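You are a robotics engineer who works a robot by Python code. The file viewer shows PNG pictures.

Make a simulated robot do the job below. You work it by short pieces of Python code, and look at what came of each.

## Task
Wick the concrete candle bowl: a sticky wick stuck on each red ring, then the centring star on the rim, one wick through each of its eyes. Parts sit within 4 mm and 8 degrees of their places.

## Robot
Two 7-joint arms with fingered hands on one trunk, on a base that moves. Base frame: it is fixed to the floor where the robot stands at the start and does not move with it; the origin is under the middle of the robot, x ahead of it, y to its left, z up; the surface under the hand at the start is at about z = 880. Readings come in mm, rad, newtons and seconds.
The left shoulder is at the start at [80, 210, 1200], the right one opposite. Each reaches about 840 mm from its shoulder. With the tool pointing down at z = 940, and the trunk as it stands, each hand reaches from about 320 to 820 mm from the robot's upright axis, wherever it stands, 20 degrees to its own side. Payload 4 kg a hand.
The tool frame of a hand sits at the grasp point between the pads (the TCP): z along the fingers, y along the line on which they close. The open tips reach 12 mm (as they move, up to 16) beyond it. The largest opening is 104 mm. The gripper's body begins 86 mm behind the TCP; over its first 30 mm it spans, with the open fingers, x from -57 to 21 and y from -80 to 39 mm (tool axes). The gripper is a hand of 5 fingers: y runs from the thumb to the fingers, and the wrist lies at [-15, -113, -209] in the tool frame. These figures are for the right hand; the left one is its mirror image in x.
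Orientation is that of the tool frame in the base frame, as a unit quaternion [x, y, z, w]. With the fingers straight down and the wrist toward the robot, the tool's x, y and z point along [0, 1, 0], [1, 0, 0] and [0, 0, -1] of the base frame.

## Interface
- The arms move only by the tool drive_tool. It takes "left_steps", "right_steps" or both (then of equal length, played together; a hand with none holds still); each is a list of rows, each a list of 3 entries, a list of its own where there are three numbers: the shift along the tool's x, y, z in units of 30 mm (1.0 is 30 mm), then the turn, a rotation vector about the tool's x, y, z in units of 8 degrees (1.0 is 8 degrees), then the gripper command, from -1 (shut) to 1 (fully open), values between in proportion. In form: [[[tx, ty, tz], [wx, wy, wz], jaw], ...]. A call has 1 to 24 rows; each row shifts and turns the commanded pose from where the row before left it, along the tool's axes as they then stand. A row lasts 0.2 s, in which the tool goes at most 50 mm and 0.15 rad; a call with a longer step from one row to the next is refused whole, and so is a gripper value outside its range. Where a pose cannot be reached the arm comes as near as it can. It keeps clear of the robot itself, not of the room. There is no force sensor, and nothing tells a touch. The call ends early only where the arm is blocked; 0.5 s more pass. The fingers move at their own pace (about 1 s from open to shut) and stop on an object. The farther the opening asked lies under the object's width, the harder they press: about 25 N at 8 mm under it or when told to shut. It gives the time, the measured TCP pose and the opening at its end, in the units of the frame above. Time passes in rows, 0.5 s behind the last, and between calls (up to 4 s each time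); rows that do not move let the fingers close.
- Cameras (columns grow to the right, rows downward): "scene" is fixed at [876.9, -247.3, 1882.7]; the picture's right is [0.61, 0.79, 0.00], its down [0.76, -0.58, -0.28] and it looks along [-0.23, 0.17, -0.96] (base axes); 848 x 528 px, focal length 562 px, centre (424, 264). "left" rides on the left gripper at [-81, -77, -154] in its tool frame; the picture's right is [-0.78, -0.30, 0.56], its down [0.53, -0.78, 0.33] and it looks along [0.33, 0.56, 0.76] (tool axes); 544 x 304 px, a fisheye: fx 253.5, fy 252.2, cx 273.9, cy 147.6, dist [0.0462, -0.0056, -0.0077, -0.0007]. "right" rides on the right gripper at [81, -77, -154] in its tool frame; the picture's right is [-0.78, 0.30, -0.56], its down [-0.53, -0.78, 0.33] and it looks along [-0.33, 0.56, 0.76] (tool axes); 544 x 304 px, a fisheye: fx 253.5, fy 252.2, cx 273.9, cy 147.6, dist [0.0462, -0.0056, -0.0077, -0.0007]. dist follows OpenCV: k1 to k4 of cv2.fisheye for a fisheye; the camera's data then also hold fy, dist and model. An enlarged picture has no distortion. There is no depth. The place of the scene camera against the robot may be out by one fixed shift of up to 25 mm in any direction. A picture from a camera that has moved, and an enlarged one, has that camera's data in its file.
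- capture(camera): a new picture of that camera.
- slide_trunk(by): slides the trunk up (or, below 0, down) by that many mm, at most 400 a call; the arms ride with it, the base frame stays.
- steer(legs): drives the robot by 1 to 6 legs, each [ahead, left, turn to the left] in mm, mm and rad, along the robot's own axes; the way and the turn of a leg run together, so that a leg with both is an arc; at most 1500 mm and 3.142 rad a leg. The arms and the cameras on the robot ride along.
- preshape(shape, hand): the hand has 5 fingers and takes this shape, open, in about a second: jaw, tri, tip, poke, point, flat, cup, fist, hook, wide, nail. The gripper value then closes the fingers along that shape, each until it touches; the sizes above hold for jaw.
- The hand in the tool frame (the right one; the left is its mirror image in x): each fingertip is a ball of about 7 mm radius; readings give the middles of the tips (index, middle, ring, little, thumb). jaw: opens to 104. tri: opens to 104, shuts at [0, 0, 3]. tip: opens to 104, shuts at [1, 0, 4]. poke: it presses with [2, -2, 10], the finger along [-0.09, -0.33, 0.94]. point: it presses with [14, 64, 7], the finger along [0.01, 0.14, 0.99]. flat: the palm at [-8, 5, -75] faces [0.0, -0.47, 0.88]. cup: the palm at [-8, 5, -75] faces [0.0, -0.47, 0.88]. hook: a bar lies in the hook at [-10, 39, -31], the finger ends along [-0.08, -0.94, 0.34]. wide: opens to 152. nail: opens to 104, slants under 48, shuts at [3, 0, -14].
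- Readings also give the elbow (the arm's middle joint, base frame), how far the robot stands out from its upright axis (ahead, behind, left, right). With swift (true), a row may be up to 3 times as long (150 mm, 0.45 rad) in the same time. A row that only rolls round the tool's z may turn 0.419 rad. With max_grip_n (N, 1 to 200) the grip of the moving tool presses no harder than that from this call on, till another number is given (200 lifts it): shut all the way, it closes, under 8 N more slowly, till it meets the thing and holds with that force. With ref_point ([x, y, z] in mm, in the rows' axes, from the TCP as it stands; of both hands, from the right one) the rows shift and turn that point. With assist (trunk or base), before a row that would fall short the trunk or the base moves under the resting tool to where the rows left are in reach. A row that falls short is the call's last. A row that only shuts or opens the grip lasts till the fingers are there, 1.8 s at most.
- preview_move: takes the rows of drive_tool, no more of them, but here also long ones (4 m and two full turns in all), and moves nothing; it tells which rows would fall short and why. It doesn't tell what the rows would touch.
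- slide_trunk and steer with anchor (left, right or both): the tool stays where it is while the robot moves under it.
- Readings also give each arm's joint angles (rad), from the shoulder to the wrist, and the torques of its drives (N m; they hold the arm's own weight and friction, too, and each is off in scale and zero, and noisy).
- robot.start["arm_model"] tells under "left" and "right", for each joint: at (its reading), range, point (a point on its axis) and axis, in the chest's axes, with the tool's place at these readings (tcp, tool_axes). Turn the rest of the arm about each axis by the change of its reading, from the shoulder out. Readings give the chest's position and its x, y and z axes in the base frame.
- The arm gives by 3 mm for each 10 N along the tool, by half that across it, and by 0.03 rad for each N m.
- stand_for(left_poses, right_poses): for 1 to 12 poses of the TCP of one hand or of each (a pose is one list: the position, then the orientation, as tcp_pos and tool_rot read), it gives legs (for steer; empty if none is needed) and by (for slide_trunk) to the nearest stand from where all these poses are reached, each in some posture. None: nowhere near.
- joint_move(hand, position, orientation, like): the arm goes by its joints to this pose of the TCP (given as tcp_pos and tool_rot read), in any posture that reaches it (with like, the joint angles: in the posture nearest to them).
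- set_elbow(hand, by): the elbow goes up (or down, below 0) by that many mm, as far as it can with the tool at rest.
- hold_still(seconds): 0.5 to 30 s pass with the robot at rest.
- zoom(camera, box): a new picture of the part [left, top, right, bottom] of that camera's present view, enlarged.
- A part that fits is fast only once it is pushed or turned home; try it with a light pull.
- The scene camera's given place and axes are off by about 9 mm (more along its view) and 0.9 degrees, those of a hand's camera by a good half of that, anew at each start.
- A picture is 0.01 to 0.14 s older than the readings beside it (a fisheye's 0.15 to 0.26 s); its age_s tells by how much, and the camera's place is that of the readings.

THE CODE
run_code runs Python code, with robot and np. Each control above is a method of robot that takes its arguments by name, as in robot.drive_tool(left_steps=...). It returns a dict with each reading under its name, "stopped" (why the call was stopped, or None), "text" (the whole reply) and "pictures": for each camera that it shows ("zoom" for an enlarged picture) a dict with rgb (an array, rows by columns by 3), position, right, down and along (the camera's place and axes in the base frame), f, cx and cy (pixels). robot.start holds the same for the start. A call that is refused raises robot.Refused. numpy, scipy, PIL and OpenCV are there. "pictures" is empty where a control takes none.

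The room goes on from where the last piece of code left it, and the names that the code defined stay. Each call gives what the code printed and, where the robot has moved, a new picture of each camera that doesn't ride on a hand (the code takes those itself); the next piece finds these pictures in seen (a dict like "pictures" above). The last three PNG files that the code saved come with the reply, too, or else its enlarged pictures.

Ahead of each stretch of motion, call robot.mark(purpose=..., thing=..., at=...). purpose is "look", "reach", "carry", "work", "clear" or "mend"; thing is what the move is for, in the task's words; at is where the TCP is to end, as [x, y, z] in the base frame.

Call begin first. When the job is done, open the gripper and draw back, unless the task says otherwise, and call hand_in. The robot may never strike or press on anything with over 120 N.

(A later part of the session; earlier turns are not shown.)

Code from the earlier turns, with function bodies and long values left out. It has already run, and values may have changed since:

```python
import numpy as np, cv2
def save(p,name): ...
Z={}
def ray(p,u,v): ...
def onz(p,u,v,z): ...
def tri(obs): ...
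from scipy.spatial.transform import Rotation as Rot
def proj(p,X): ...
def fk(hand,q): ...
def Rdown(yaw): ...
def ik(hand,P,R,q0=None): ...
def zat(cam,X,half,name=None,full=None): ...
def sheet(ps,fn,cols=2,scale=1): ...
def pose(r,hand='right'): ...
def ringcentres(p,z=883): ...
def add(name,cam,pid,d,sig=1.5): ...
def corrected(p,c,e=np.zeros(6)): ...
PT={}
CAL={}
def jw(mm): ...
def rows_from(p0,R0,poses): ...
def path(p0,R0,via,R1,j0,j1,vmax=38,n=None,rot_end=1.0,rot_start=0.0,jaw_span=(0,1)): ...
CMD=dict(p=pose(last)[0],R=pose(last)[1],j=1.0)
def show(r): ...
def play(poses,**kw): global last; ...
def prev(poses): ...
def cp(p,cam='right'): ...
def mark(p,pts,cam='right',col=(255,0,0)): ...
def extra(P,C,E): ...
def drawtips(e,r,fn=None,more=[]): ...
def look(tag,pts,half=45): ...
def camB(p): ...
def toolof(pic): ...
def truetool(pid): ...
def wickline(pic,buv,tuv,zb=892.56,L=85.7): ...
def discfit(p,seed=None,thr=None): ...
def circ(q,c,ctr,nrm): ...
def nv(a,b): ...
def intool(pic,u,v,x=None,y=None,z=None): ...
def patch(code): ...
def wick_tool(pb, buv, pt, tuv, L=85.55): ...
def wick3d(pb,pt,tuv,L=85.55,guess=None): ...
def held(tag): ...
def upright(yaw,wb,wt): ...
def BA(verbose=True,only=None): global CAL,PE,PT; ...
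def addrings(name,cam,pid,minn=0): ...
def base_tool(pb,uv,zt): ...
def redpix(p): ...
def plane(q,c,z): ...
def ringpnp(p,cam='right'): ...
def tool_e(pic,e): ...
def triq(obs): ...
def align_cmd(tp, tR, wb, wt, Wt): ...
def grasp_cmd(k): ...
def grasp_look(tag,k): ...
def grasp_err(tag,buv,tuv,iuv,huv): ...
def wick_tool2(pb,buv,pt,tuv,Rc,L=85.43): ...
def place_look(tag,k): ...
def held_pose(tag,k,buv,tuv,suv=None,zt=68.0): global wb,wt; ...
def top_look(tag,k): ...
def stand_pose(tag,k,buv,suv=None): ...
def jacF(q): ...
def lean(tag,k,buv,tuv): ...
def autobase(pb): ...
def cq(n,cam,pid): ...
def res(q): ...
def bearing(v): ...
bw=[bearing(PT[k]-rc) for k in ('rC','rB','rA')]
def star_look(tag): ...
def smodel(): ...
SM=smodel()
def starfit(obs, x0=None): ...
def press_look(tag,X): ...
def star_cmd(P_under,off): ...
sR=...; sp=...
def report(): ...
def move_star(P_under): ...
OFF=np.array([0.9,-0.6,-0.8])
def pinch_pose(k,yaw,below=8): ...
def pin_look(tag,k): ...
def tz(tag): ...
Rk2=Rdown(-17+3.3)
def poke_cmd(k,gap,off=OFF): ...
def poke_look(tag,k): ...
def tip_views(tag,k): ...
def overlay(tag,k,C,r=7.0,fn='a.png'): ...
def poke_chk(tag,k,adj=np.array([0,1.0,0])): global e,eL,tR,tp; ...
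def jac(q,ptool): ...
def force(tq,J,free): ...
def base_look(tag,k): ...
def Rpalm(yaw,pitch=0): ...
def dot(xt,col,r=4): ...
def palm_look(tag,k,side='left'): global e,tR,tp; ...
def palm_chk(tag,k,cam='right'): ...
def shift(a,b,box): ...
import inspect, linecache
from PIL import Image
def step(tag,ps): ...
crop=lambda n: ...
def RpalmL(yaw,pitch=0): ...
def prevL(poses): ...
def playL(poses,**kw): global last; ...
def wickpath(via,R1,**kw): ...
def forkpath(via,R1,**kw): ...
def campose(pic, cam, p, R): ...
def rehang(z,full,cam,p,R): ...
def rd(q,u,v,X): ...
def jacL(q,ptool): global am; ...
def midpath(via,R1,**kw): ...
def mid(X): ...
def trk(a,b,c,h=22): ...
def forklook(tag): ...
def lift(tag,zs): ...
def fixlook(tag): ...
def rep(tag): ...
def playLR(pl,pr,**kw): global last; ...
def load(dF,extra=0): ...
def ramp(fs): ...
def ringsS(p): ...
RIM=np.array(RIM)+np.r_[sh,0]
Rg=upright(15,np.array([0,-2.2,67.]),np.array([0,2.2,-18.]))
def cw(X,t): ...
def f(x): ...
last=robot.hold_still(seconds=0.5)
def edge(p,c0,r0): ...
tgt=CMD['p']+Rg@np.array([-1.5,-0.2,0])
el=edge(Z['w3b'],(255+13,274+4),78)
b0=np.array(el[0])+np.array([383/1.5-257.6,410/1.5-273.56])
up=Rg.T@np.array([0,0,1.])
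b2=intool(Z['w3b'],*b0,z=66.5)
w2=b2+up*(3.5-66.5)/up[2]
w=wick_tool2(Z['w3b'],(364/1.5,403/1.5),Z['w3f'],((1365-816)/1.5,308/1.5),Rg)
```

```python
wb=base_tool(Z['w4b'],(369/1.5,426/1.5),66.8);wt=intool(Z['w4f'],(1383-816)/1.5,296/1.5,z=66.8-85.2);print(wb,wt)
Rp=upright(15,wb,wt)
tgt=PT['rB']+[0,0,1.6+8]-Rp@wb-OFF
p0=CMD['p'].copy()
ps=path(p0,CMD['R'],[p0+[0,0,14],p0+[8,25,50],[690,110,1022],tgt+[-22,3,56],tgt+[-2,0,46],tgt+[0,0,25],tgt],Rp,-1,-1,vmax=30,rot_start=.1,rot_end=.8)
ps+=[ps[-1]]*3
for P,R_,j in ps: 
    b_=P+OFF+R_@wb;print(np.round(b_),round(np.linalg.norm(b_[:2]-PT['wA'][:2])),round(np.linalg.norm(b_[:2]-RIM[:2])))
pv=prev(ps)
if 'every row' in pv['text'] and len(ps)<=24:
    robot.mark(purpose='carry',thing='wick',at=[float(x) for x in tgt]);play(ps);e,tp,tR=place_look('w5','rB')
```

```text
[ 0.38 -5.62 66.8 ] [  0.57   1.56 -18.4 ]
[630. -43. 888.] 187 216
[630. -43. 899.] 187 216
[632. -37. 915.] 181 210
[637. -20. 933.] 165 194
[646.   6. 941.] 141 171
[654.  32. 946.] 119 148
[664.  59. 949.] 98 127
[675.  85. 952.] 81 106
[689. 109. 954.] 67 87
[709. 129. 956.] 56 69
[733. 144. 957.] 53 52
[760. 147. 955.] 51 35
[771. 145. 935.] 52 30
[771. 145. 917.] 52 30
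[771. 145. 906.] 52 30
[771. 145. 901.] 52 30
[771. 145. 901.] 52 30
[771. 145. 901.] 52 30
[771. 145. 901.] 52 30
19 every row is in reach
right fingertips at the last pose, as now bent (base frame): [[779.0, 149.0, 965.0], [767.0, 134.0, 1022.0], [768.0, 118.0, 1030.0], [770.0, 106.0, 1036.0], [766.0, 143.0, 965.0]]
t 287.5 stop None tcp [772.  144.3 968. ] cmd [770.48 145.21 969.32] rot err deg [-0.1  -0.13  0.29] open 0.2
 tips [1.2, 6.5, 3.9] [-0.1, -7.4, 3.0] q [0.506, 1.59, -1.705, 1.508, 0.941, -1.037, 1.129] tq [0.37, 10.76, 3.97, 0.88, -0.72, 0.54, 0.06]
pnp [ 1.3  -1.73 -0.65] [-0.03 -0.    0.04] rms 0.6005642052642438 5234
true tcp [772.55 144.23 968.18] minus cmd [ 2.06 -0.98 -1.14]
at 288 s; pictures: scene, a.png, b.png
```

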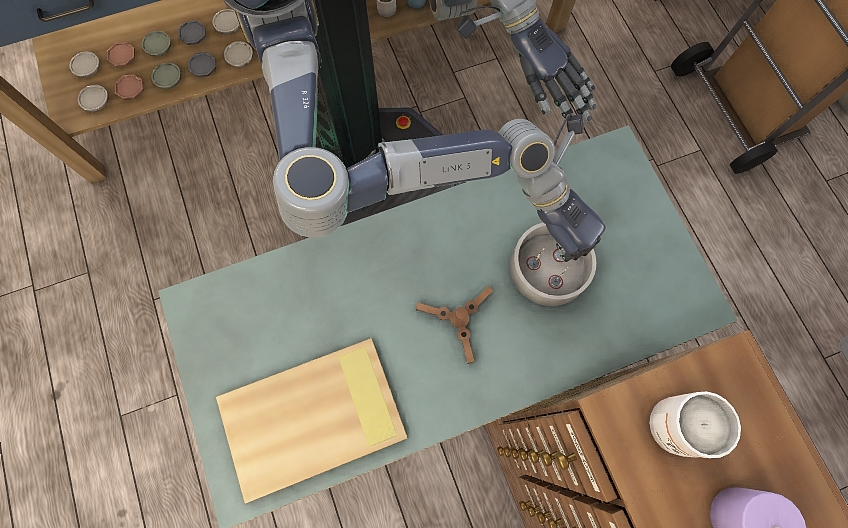

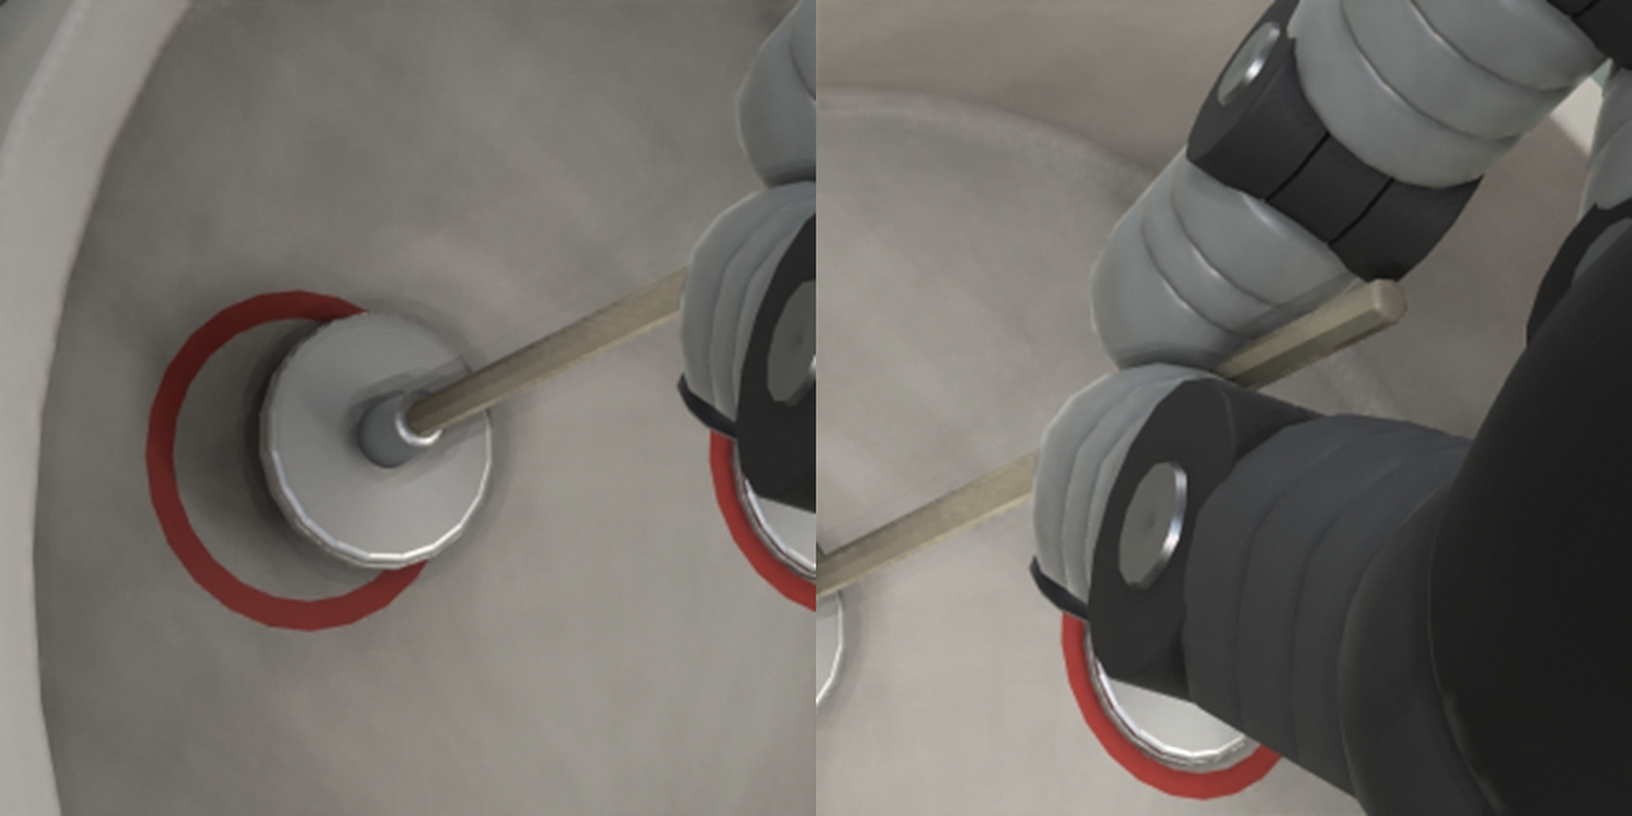

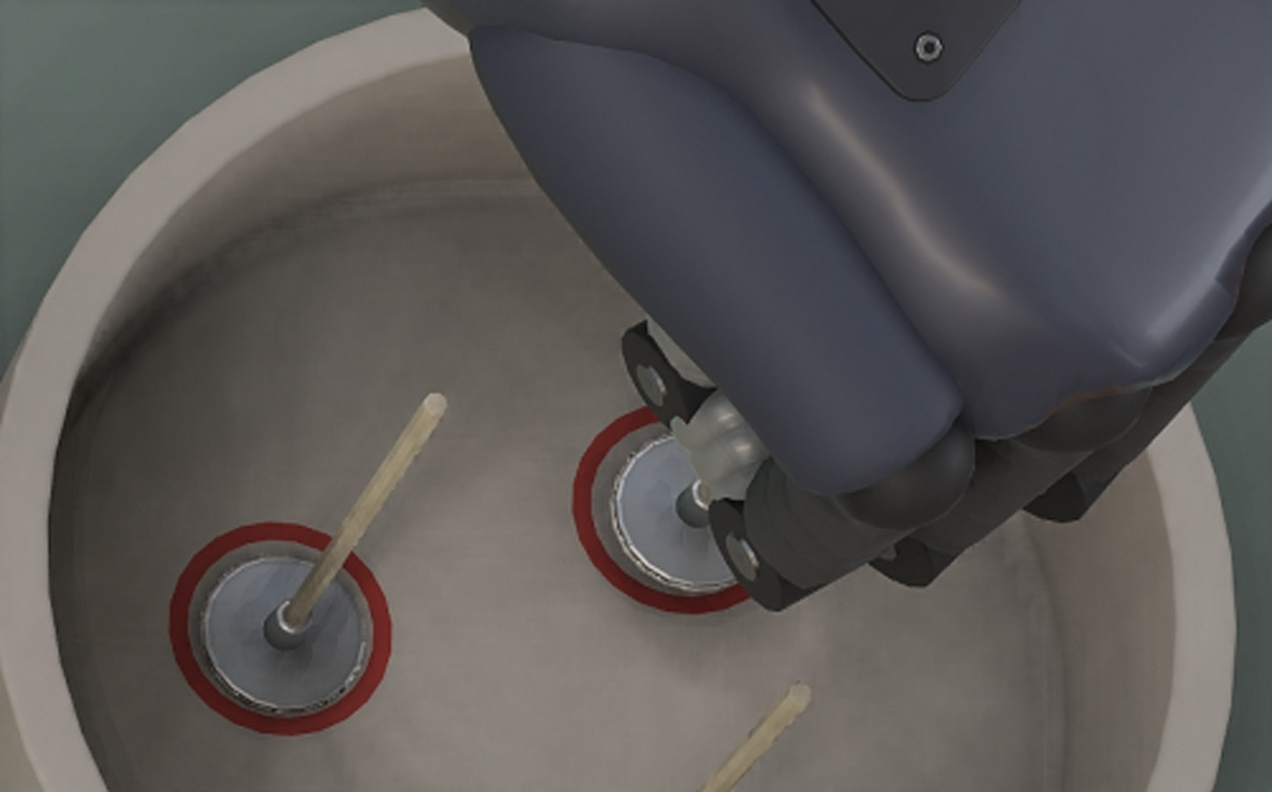

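```python
held_pose('w5','rB',(378,439),(1387,300),(694,510),zt=66.8)
pc,Rp=align_cmd(tp,tR,wb,wt,PT['rB']+[0,0,1.5]);print(pc,CMD['p'])
Jw,_=jac(np.array(last['right_joint angles']),[0,0,0]);fw=[last['right_joint torques']]
robot.mark(purpose='carry',thing='wick',at=[float(x) for x in pc])
play([(pc+[0,0,dz],Rp,-1) for dz in (5,2.7,0.8,-0.8,-0.8,-0.8,-0.8)]);force(last['right_joint torques'],Jw,np.mean(fw,0))
e,tp,tR=place_look('w6','rB')
```

```text
triangulated [ 1.79 -2.17  7.49] [0.0, 0.0] tool [-1.38 -5.67 68.57]
wb [-0.74 -6.2  66.8 ] wt [  0.29   1.41 -18.5 ] at pinch [ 0.02 -0.55  3.5 ] W [ 0.96 -1.72  9.21] tilt [0.07 0.72]
[769.44 146.09 961.62] [770.48 145.21 969.32]
t 289.0 stop None tcp [770.2 145.8 960.5] cmd [769.44 146.09 960.82] rot err deg [-0.1   0.12  0.23] open 0.2
 tips [1.2, 6.5, 3.9] [-0.1, -7.4, 3.0] q [0.51, 1.569, -1.71, 1.51, 0.92, -1.021, 1.141] tq [0.46, 9.52, 3.08, 0.88, -0.53, 0.28, 0.02]
Fz only 2.7 F [-0.07  0.4   2.51] per joint [-137.11    3.1     2.44    0.      2.04    3.95    4.02]
pnp [-0.4  -0.9   0.24] [-0.04  0.02  0.07] rms 0.599819133635358 5744
true tcp [771.2  145.5  960.37] minus cmd [ 1.76 -0.6  -0.45]
at 289 s; pictures: scene, a.png, b.png
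```

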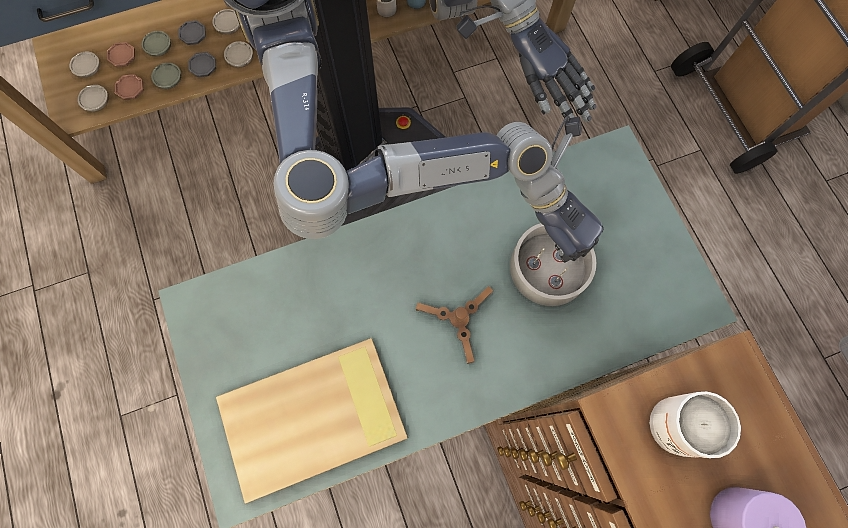

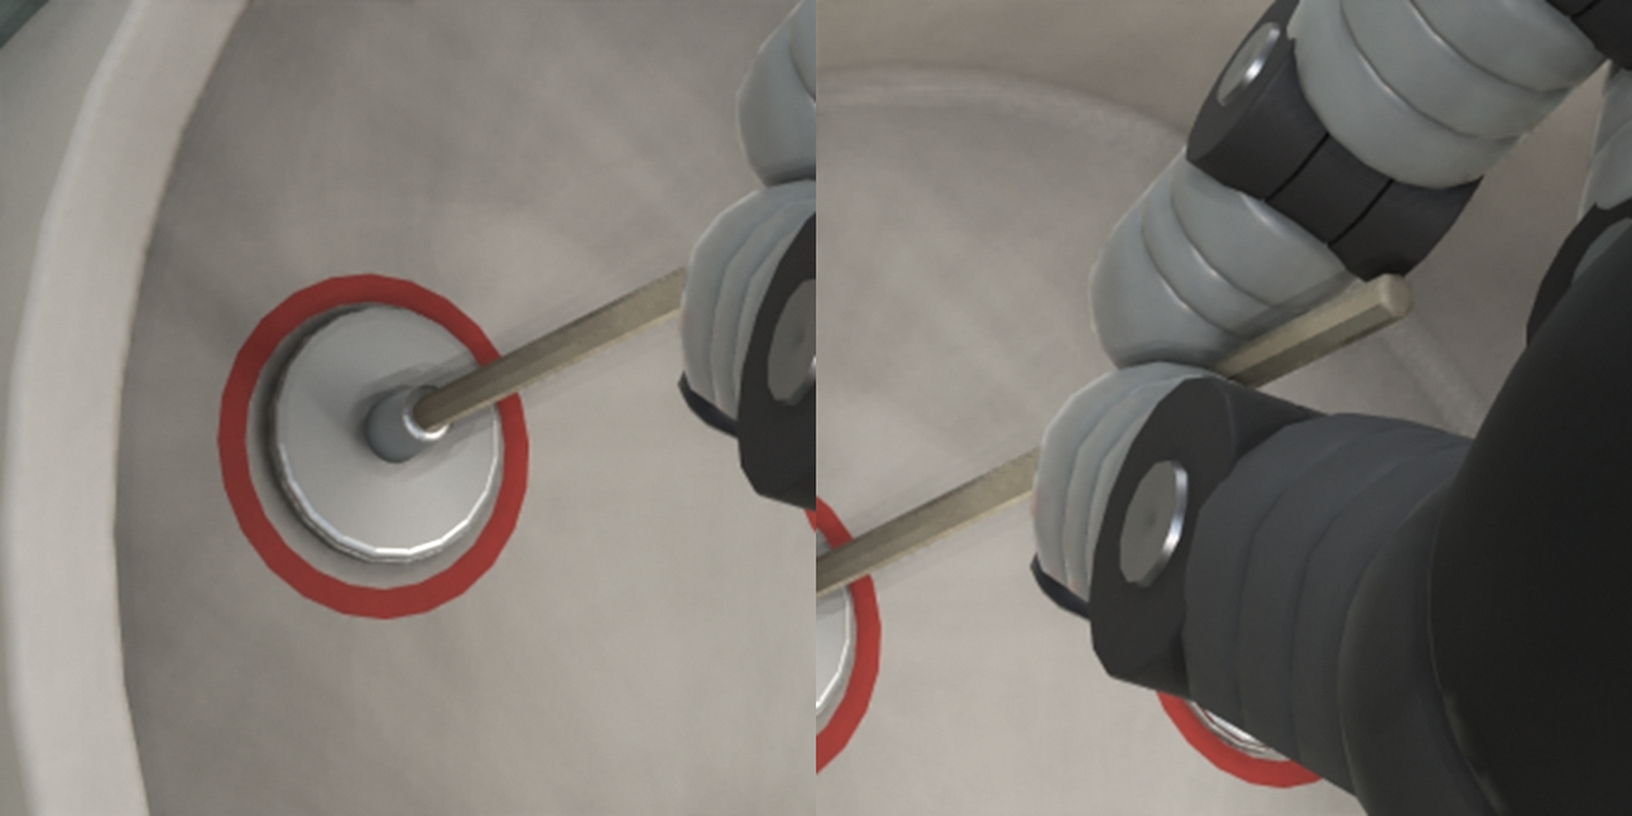

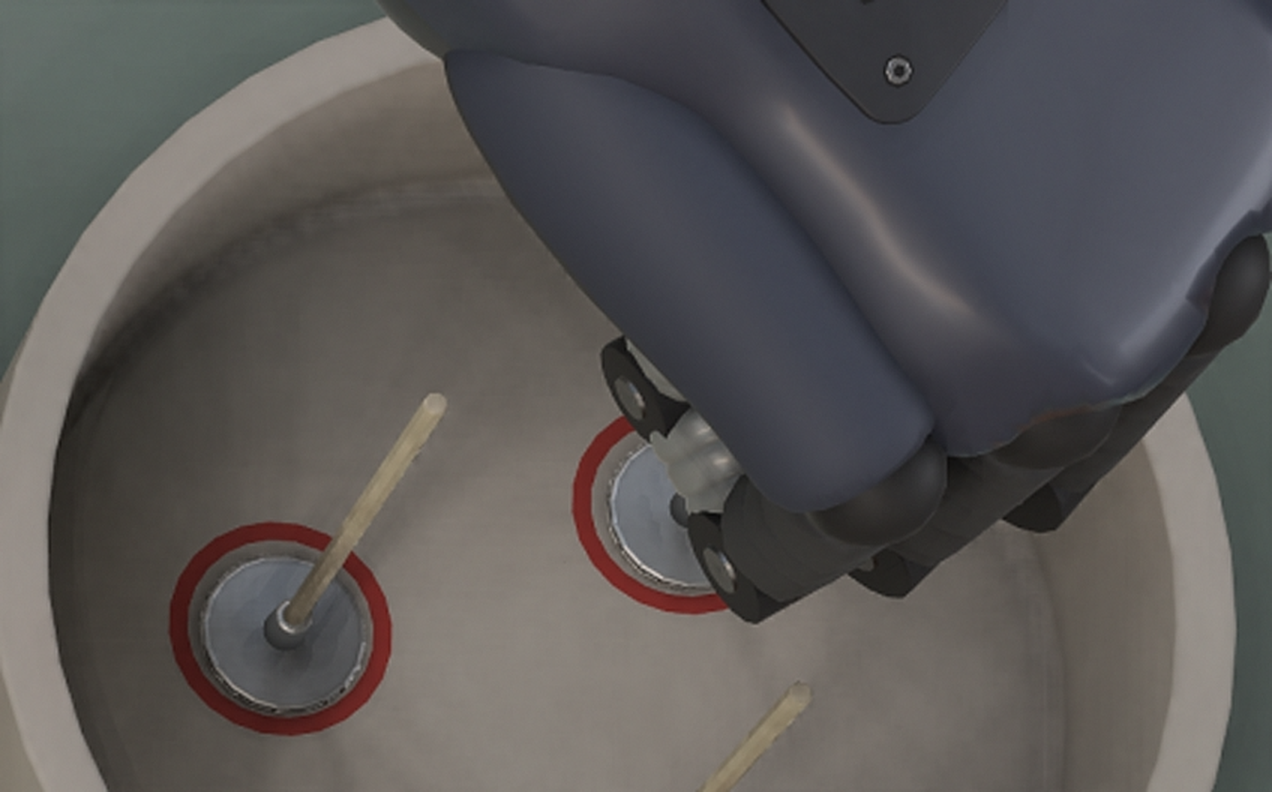

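```python
W_,T_=lean('w6','rB',(387,433),(1394,295))
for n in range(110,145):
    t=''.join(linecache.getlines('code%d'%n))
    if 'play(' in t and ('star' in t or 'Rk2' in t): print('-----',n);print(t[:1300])
```

```text
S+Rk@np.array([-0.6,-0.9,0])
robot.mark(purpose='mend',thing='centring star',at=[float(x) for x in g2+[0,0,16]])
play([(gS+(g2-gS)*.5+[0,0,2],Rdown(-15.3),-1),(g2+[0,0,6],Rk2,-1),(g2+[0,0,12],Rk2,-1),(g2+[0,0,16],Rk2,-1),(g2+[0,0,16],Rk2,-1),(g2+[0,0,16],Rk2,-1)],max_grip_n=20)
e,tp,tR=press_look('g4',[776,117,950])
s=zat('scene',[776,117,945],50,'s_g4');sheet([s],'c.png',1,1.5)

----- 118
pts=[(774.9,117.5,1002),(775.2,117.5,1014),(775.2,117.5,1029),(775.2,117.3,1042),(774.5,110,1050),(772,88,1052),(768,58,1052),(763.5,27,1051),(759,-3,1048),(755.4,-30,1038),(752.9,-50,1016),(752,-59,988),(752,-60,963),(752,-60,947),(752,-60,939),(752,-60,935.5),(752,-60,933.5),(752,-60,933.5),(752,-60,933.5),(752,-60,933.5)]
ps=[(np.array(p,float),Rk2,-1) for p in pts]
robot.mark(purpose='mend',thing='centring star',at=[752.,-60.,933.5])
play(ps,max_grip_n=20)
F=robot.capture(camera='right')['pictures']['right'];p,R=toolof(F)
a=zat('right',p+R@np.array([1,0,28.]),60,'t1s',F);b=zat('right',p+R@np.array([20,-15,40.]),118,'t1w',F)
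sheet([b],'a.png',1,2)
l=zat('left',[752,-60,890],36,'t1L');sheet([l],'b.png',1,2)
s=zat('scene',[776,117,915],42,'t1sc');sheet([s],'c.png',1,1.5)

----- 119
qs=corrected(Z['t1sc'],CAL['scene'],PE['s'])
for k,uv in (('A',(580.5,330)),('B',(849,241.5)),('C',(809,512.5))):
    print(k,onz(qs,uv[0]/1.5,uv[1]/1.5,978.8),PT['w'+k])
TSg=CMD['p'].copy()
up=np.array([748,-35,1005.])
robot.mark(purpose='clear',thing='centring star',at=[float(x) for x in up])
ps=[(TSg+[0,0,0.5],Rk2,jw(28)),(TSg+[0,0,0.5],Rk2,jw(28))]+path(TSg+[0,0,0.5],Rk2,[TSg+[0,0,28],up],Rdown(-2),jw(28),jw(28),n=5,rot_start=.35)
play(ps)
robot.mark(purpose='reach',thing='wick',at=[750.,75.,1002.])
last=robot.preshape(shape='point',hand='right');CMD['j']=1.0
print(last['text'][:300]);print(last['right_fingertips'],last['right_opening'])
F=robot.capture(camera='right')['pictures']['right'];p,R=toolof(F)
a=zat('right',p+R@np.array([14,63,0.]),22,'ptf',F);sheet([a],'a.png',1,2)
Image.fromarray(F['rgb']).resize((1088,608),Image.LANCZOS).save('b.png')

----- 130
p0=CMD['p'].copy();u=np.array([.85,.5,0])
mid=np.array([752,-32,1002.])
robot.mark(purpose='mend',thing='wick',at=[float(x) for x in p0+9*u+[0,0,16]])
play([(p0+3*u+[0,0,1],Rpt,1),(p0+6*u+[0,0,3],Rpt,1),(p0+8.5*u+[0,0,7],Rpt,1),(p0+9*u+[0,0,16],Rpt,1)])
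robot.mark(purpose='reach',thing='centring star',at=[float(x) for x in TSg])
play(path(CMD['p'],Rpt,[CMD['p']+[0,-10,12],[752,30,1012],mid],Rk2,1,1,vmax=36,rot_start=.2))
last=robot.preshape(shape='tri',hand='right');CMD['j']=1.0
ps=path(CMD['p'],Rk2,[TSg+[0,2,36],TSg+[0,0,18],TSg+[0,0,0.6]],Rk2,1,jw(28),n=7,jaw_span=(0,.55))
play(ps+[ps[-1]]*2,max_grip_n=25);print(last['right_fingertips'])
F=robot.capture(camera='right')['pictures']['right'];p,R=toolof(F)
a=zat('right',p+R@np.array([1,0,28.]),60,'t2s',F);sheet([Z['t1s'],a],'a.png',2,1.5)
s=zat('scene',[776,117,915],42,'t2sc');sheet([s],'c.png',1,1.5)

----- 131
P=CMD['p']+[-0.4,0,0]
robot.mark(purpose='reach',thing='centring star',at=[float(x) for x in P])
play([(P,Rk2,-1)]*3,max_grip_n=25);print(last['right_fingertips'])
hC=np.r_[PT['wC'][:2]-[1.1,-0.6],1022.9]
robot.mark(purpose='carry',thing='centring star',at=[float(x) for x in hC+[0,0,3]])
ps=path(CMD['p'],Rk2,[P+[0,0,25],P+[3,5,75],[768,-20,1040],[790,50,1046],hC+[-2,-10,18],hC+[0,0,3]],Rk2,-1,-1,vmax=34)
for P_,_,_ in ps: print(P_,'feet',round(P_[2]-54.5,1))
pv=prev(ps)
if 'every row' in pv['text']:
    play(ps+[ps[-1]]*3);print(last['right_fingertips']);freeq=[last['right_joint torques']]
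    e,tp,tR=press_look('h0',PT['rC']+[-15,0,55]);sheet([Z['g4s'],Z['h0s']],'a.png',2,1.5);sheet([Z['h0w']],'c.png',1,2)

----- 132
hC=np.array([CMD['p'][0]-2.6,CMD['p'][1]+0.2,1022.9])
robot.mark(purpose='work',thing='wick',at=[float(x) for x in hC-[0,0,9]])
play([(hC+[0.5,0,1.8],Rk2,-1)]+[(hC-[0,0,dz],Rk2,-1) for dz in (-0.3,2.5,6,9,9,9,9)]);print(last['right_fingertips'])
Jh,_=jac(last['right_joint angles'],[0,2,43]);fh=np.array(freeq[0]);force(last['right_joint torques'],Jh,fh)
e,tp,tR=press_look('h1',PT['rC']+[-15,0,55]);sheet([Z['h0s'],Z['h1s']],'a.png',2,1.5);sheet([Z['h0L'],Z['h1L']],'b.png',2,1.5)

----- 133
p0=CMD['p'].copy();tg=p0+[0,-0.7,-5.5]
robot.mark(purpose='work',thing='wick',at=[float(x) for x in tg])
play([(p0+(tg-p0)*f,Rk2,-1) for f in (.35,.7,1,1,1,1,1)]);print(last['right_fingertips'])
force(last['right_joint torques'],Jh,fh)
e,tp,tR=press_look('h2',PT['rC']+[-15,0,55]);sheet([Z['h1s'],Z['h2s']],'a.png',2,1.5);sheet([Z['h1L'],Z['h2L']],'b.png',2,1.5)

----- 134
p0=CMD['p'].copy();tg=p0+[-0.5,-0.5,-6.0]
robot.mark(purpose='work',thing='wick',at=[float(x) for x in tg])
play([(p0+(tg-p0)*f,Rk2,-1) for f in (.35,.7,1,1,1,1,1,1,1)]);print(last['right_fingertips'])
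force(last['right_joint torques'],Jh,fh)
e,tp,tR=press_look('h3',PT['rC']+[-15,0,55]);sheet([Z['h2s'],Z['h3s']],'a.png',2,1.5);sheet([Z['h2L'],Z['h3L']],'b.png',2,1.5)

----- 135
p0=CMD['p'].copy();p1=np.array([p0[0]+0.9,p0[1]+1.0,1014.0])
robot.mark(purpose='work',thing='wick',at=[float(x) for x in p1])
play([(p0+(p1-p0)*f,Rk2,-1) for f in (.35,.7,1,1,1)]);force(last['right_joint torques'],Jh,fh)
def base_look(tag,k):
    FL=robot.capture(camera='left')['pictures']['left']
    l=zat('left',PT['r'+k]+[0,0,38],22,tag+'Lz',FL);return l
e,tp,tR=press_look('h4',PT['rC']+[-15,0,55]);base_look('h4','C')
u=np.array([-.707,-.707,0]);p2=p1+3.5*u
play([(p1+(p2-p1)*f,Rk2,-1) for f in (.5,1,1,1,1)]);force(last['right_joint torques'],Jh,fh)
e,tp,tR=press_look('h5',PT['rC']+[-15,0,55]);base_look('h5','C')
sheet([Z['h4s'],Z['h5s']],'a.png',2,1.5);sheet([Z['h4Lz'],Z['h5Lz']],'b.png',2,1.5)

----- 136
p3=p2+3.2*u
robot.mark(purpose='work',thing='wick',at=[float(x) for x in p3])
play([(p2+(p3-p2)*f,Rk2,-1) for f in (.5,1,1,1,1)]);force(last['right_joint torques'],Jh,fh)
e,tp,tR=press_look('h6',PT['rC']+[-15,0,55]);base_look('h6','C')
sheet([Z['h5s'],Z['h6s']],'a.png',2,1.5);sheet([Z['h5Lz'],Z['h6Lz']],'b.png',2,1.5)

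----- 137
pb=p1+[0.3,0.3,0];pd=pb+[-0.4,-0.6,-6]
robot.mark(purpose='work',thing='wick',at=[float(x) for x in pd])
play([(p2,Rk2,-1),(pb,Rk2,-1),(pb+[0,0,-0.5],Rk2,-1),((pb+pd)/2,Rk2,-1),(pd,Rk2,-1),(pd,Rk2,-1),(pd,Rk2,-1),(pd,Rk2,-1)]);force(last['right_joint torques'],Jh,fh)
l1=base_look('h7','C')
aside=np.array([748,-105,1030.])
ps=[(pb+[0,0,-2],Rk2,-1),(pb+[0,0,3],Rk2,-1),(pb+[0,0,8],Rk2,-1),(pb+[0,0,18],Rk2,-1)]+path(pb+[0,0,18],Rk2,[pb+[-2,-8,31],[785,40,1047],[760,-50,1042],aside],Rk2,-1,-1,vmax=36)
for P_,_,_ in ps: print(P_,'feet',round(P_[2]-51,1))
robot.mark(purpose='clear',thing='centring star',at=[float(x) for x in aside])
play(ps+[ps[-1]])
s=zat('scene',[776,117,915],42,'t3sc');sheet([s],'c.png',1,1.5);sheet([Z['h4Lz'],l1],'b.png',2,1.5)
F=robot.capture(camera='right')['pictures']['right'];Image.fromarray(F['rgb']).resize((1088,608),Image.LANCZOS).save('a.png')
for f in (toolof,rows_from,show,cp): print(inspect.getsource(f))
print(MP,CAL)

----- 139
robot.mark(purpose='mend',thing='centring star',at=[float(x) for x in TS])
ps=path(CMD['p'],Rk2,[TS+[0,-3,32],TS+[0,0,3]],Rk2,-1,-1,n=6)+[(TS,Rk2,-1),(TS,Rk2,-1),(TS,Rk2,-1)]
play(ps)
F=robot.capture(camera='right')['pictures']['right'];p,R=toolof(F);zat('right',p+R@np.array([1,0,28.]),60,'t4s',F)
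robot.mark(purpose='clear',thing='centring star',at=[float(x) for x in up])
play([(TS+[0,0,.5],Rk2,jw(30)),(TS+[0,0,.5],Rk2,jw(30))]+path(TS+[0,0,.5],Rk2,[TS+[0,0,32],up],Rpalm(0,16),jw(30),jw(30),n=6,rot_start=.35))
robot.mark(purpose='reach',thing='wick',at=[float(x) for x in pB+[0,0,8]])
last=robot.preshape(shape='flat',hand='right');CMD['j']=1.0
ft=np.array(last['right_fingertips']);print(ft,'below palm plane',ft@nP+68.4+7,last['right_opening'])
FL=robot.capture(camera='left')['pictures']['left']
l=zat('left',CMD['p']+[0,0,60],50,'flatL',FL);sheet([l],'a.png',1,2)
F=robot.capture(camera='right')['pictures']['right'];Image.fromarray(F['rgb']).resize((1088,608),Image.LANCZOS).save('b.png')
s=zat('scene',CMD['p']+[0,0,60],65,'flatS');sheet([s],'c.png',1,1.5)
at 289 s; pictures: none, as the robot has not moved
```

```python
print(W_-PT['rB'],(T_-W_))
p0=CMD['p'].copy()
robot.mark(purpose='work',thing='wick',at=[float(x) for x in p0-[0,0,1.8]])
play([(p0+[0,-0.1,-1],Rp,-1)]+[(p0+[0,-0.2,-1.8],Rp,-1)]*4);force(last['right_joint torques'],Jw,np.mean(fw,0))
up=p0+[-3,-10,56]
robot.mark(purpose='clear',thing='wick',at=[float(x) for x in up])
play([(p0+[0,0,-0.3],Rp,-1),(p0+[0,0,0.4],Rp,-1),(p0+[0,0,0.4],Rp,jw(22)),(p0+[0,0,14],Rp,jw(22)),(p0+[0,0,38],Rp,jw(22)),(up,Rp,jw(22))])
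gS2=np.array([750,-75,934.1]);above=gS2+[0,6,62]
ps=path(CMD['p'],CMD['R'],[[762,70,1022],[753,-30,1014],above],Rk2,jw(22),1,vmax=38,jaw_span=(.4,1))
pv=prev(ps)
robot.mark(purpose='reach',thing='centring star',at=[float(x) for x in gS2])
if 'every row' in pv['text']:
    play(ps)
    last=robot.preshape(shape='tri',hand='right');CMD['j']=1.0;print(last['right_fingertips'])
    F=robot.capture(camera='right')['pictures']['right'];Z['x0F']=F
    a=zat('right',[750,-75,905],55,'x0R',F);sheet([a],'a.png',1,2)
    s=zat('scene',[776,117,915],42,'x0sc');sheet([s],'c.png',1,1.5)
```

```text
[0.45 0.18 1.5 ] [-0.01 -0.08 85.43]
t 290.4 stop None tcp [770.7 146.5 959.9] cmd [769.44 145.89 959.02] rot err deg [-0.08 -0.04  0.23] open 0.2
 tips [1.1, 5.9, 3.3] [-0.1, -7.4, 3.0] q [0.51, 1.566, -1.712, 1.508, 0.916, -1.019, 1.14] tq [1.08, 9.56, 2.83, 0.36, -0.51, 0.11, -0.02]
Fz only 3.5 F [-0.07  1.07  2.95] per joint [-1081.67     3.       3.13   -24.72     2.25     6.54     8.04]
t 293.1 stop None tcp [ 766.3  135.7 1014.9] cmd [ 766.44  136.09 1016.82] rot err deg [-0.1   0.12  0.23] open 19.9
 tips [0.8, 17.9, 4.0] [0.4, -18.8, 3.1] q [0.553, 1.677, -1.625, 1.55, 1.052, -1.087, 1.073] tq [-0.09, 9.93, 4.32, 0.3, -0.59, 0.54, -0.04]
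8 every row is in reach
right fingertips at the last pose, as now bent (base frame): [[770.0, -74.0, 992.0], [746.0, -76.0, 1042.0], [739.0, -92.0, 1050.0], [736.0, -102.0, 1057.0], [734.0, -65.0, 992.0]]
t 295.2 stop None tcp [753.8 -69.1 997. ] cmd [750.  -69.  996.1] rot err deg [-0.18 -0.14  0.3 ] open 94.4
 tips [-0.7, 55.8, 3.5] [0.1, -57.9, 1.3] q [0.984, 1.702, -1.663, 1.707, 1.068, -1.213, 1.26] tq [0.68, 9.09, 3.07, 0.48, -0.78, 0.38, 0.0]
[[9.0, 59.5, 2.8], [-8.9, 52.9, 3.6], [-24.9, -7.1, -55.2], [-35.7, -8.9, -62.1], [-0.8, -60.5, 1.2]]
at 298 s; pictures: scene, a.png, c.png
```

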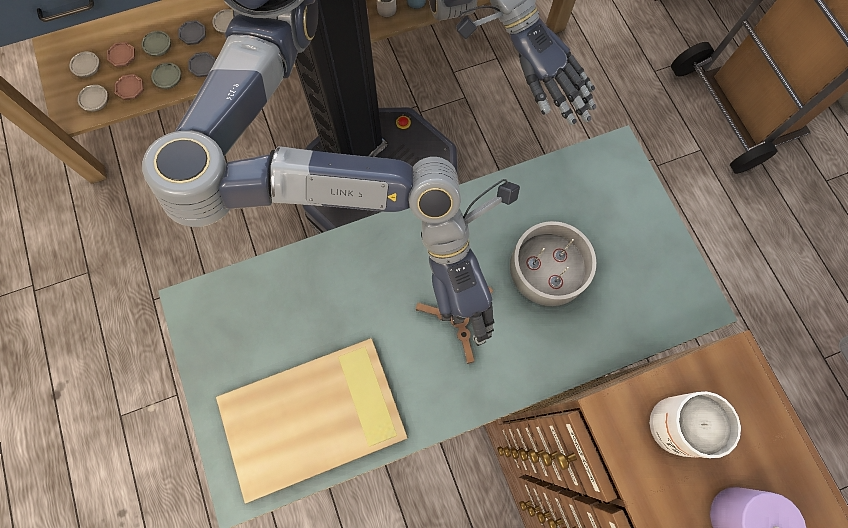

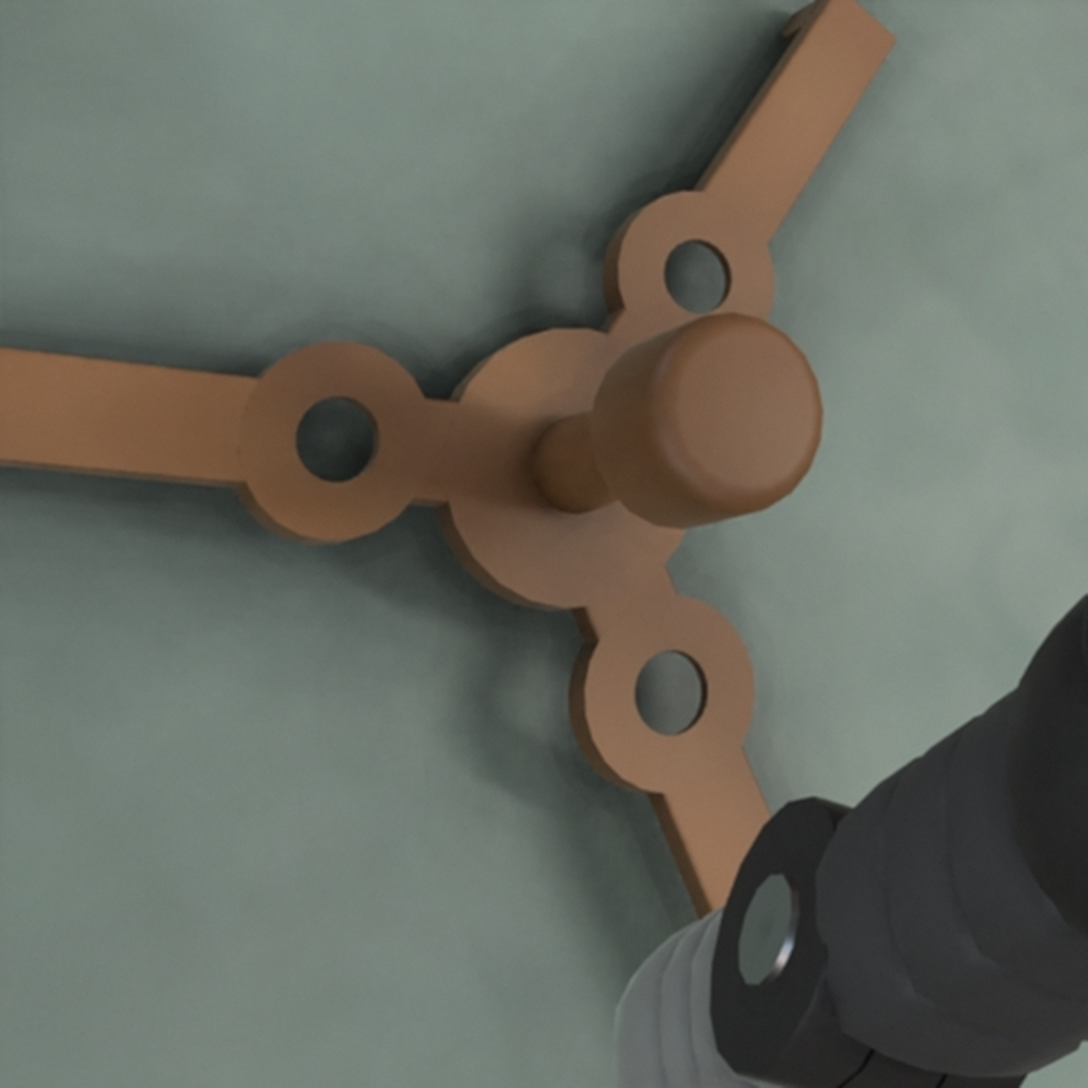

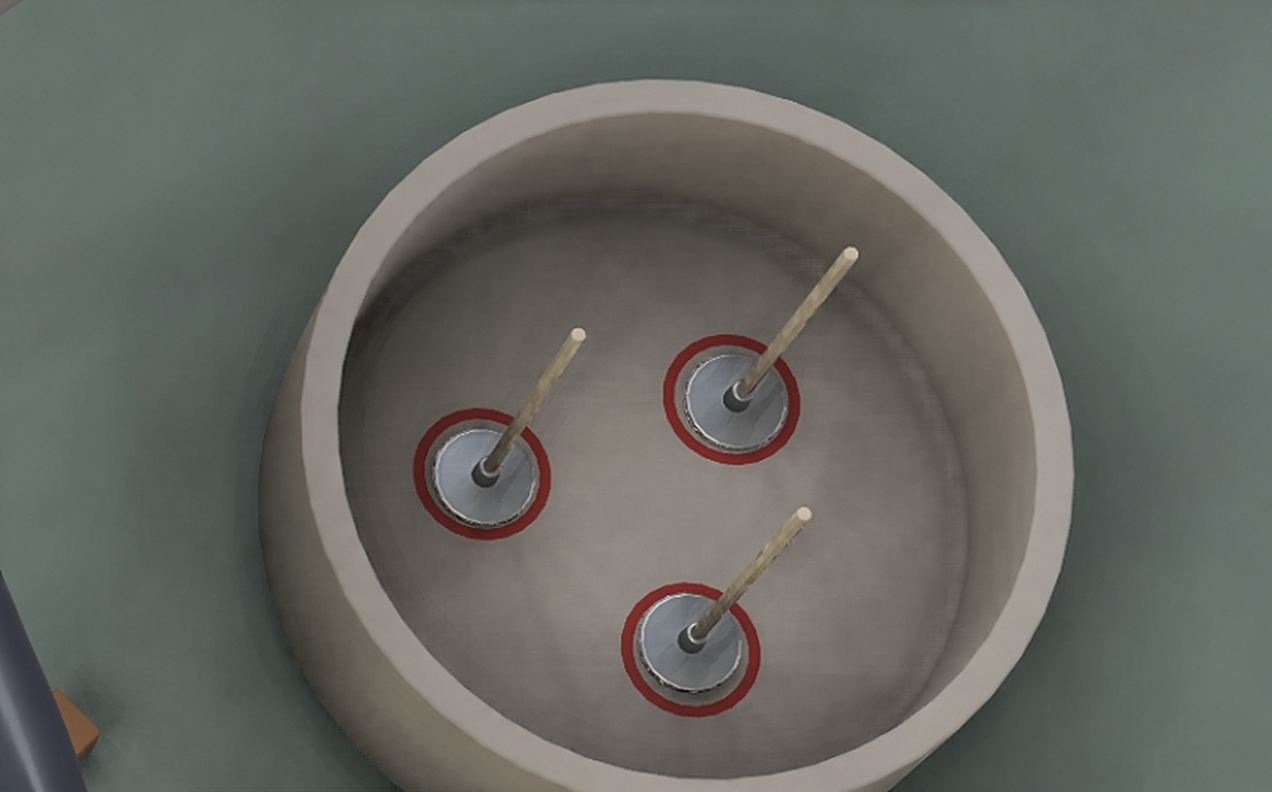

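```python
qs=corrected(Z['x0sc'],CAL['scene'],PE['s'])
for k,uv in (('A',(578.5,334)),('B',(850.5,253)),('C',(804.5,513.5))):
    X=onz(qs,uv[0]/1.5,uv[1]/1.5,978.8);print(k,X,X-PT['w'+k],'off ring',(X-PT['r'+k])[:2]);PT['w'+k]=X
r1=ringsS(Z['x0sc']);print({k:r1[k]-PT[k][:2] for k in r1})
print(SM,'ref sp',sp,np.degrees(Rot.from_matrix(sR@np.diag([1,-1,-1.])).as_rotvec()),'bw',bw)
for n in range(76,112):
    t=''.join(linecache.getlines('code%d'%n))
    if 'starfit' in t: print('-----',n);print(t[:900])
obs=[('x0R','e1',337,440,1),('x0R','e3',697,275,1),('x0R','e2',671,692,1),('x0R','k',742,407,3)]
s_p,s_R=starfit(obs,[0,0,100,0,0,0.14])
tp_=CMD['p']+OFF;print('star world',tp_+Rk2@s_p,'tilt',np.degrees(Rot.from_matrix(Rk2@s_R).as_rotvec()))
sheet([Z['g4s'],Z['t1s'],Z['h0s'],Z['t4s']],'a.png',2,1.3)
```

```text
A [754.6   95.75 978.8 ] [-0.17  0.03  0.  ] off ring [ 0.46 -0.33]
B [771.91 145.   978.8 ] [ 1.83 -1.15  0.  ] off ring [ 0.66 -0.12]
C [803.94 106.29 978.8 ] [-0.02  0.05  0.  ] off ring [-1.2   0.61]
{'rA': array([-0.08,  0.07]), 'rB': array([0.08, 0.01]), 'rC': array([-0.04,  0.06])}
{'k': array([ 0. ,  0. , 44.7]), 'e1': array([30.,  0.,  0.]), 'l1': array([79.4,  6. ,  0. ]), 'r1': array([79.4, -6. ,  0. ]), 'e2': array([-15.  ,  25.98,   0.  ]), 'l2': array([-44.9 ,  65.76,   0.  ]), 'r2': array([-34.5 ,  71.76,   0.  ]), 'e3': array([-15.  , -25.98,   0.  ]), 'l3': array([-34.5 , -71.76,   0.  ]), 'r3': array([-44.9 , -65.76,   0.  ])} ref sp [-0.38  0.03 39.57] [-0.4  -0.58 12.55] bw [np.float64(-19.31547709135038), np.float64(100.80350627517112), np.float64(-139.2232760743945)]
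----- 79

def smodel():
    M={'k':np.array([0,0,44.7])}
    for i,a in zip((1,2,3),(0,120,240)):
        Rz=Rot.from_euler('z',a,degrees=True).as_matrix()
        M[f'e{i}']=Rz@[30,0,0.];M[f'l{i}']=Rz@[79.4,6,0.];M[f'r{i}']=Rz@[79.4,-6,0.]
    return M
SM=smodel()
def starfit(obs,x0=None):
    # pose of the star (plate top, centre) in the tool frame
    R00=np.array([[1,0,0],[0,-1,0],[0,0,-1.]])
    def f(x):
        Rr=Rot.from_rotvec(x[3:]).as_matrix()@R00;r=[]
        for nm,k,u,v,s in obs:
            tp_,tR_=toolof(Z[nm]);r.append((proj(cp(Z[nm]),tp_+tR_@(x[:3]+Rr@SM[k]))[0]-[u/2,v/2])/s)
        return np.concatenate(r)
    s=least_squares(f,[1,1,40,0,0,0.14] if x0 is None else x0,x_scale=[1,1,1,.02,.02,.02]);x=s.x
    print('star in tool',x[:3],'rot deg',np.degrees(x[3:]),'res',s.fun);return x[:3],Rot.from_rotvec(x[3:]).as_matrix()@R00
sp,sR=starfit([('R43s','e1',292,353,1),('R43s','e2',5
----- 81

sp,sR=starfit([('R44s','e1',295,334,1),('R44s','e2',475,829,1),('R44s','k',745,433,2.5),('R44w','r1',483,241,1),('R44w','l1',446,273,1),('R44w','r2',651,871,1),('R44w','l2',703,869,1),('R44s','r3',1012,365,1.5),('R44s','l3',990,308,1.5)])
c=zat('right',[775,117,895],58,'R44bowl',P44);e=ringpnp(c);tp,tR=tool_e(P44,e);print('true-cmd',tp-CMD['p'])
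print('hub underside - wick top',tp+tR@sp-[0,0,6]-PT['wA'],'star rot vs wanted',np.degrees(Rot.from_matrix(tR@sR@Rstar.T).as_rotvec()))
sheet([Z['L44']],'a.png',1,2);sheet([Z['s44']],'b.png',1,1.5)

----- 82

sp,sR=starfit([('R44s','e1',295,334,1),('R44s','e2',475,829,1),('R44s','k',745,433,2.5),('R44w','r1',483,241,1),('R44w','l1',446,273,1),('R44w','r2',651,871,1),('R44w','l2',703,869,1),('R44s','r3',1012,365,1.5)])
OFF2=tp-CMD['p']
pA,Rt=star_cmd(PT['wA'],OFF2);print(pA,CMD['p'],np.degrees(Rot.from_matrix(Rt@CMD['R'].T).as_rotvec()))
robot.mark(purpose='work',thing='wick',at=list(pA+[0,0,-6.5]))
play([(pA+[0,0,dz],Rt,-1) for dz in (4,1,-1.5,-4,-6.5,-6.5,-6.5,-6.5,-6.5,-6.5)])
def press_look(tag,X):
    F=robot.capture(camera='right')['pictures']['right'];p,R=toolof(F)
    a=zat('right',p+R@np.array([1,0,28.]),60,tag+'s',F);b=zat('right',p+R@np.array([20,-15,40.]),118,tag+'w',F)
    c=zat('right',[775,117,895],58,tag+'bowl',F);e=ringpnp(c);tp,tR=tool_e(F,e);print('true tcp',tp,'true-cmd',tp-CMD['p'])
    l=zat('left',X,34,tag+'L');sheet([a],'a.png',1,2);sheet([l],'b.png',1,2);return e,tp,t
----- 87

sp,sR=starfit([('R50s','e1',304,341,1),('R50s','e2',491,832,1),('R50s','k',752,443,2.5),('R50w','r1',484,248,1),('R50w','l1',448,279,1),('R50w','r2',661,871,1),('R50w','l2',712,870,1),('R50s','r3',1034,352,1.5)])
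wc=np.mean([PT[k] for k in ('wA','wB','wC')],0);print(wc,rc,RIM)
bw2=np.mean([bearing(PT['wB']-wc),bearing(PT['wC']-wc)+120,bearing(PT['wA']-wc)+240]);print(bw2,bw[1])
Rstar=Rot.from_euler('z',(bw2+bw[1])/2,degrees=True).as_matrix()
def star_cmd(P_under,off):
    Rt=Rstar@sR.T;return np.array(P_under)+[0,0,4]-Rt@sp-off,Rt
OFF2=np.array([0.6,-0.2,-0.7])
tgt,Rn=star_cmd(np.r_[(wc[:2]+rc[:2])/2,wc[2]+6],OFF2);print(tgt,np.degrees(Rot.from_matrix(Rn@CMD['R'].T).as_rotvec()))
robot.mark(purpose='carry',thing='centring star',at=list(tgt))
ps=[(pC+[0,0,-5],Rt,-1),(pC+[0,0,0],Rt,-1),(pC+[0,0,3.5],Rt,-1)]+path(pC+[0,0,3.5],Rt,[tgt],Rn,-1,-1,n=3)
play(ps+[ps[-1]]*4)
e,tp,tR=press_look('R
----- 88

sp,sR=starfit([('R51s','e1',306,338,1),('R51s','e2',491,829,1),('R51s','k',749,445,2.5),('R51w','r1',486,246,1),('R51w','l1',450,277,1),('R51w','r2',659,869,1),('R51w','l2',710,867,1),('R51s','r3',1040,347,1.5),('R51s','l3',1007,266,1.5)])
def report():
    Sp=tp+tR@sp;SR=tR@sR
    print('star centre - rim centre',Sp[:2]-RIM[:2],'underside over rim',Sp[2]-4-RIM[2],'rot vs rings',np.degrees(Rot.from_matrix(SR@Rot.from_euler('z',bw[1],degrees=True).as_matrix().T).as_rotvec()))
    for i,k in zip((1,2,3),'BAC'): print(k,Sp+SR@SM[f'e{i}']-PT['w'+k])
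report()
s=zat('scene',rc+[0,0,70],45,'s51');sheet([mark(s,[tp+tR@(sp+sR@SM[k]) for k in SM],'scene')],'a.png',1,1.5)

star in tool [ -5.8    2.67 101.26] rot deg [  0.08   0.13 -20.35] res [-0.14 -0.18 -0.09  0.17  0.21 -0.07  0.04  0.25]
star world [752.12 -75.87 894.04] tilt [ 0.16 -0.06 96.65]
at 298 s; pictures: a.png
```

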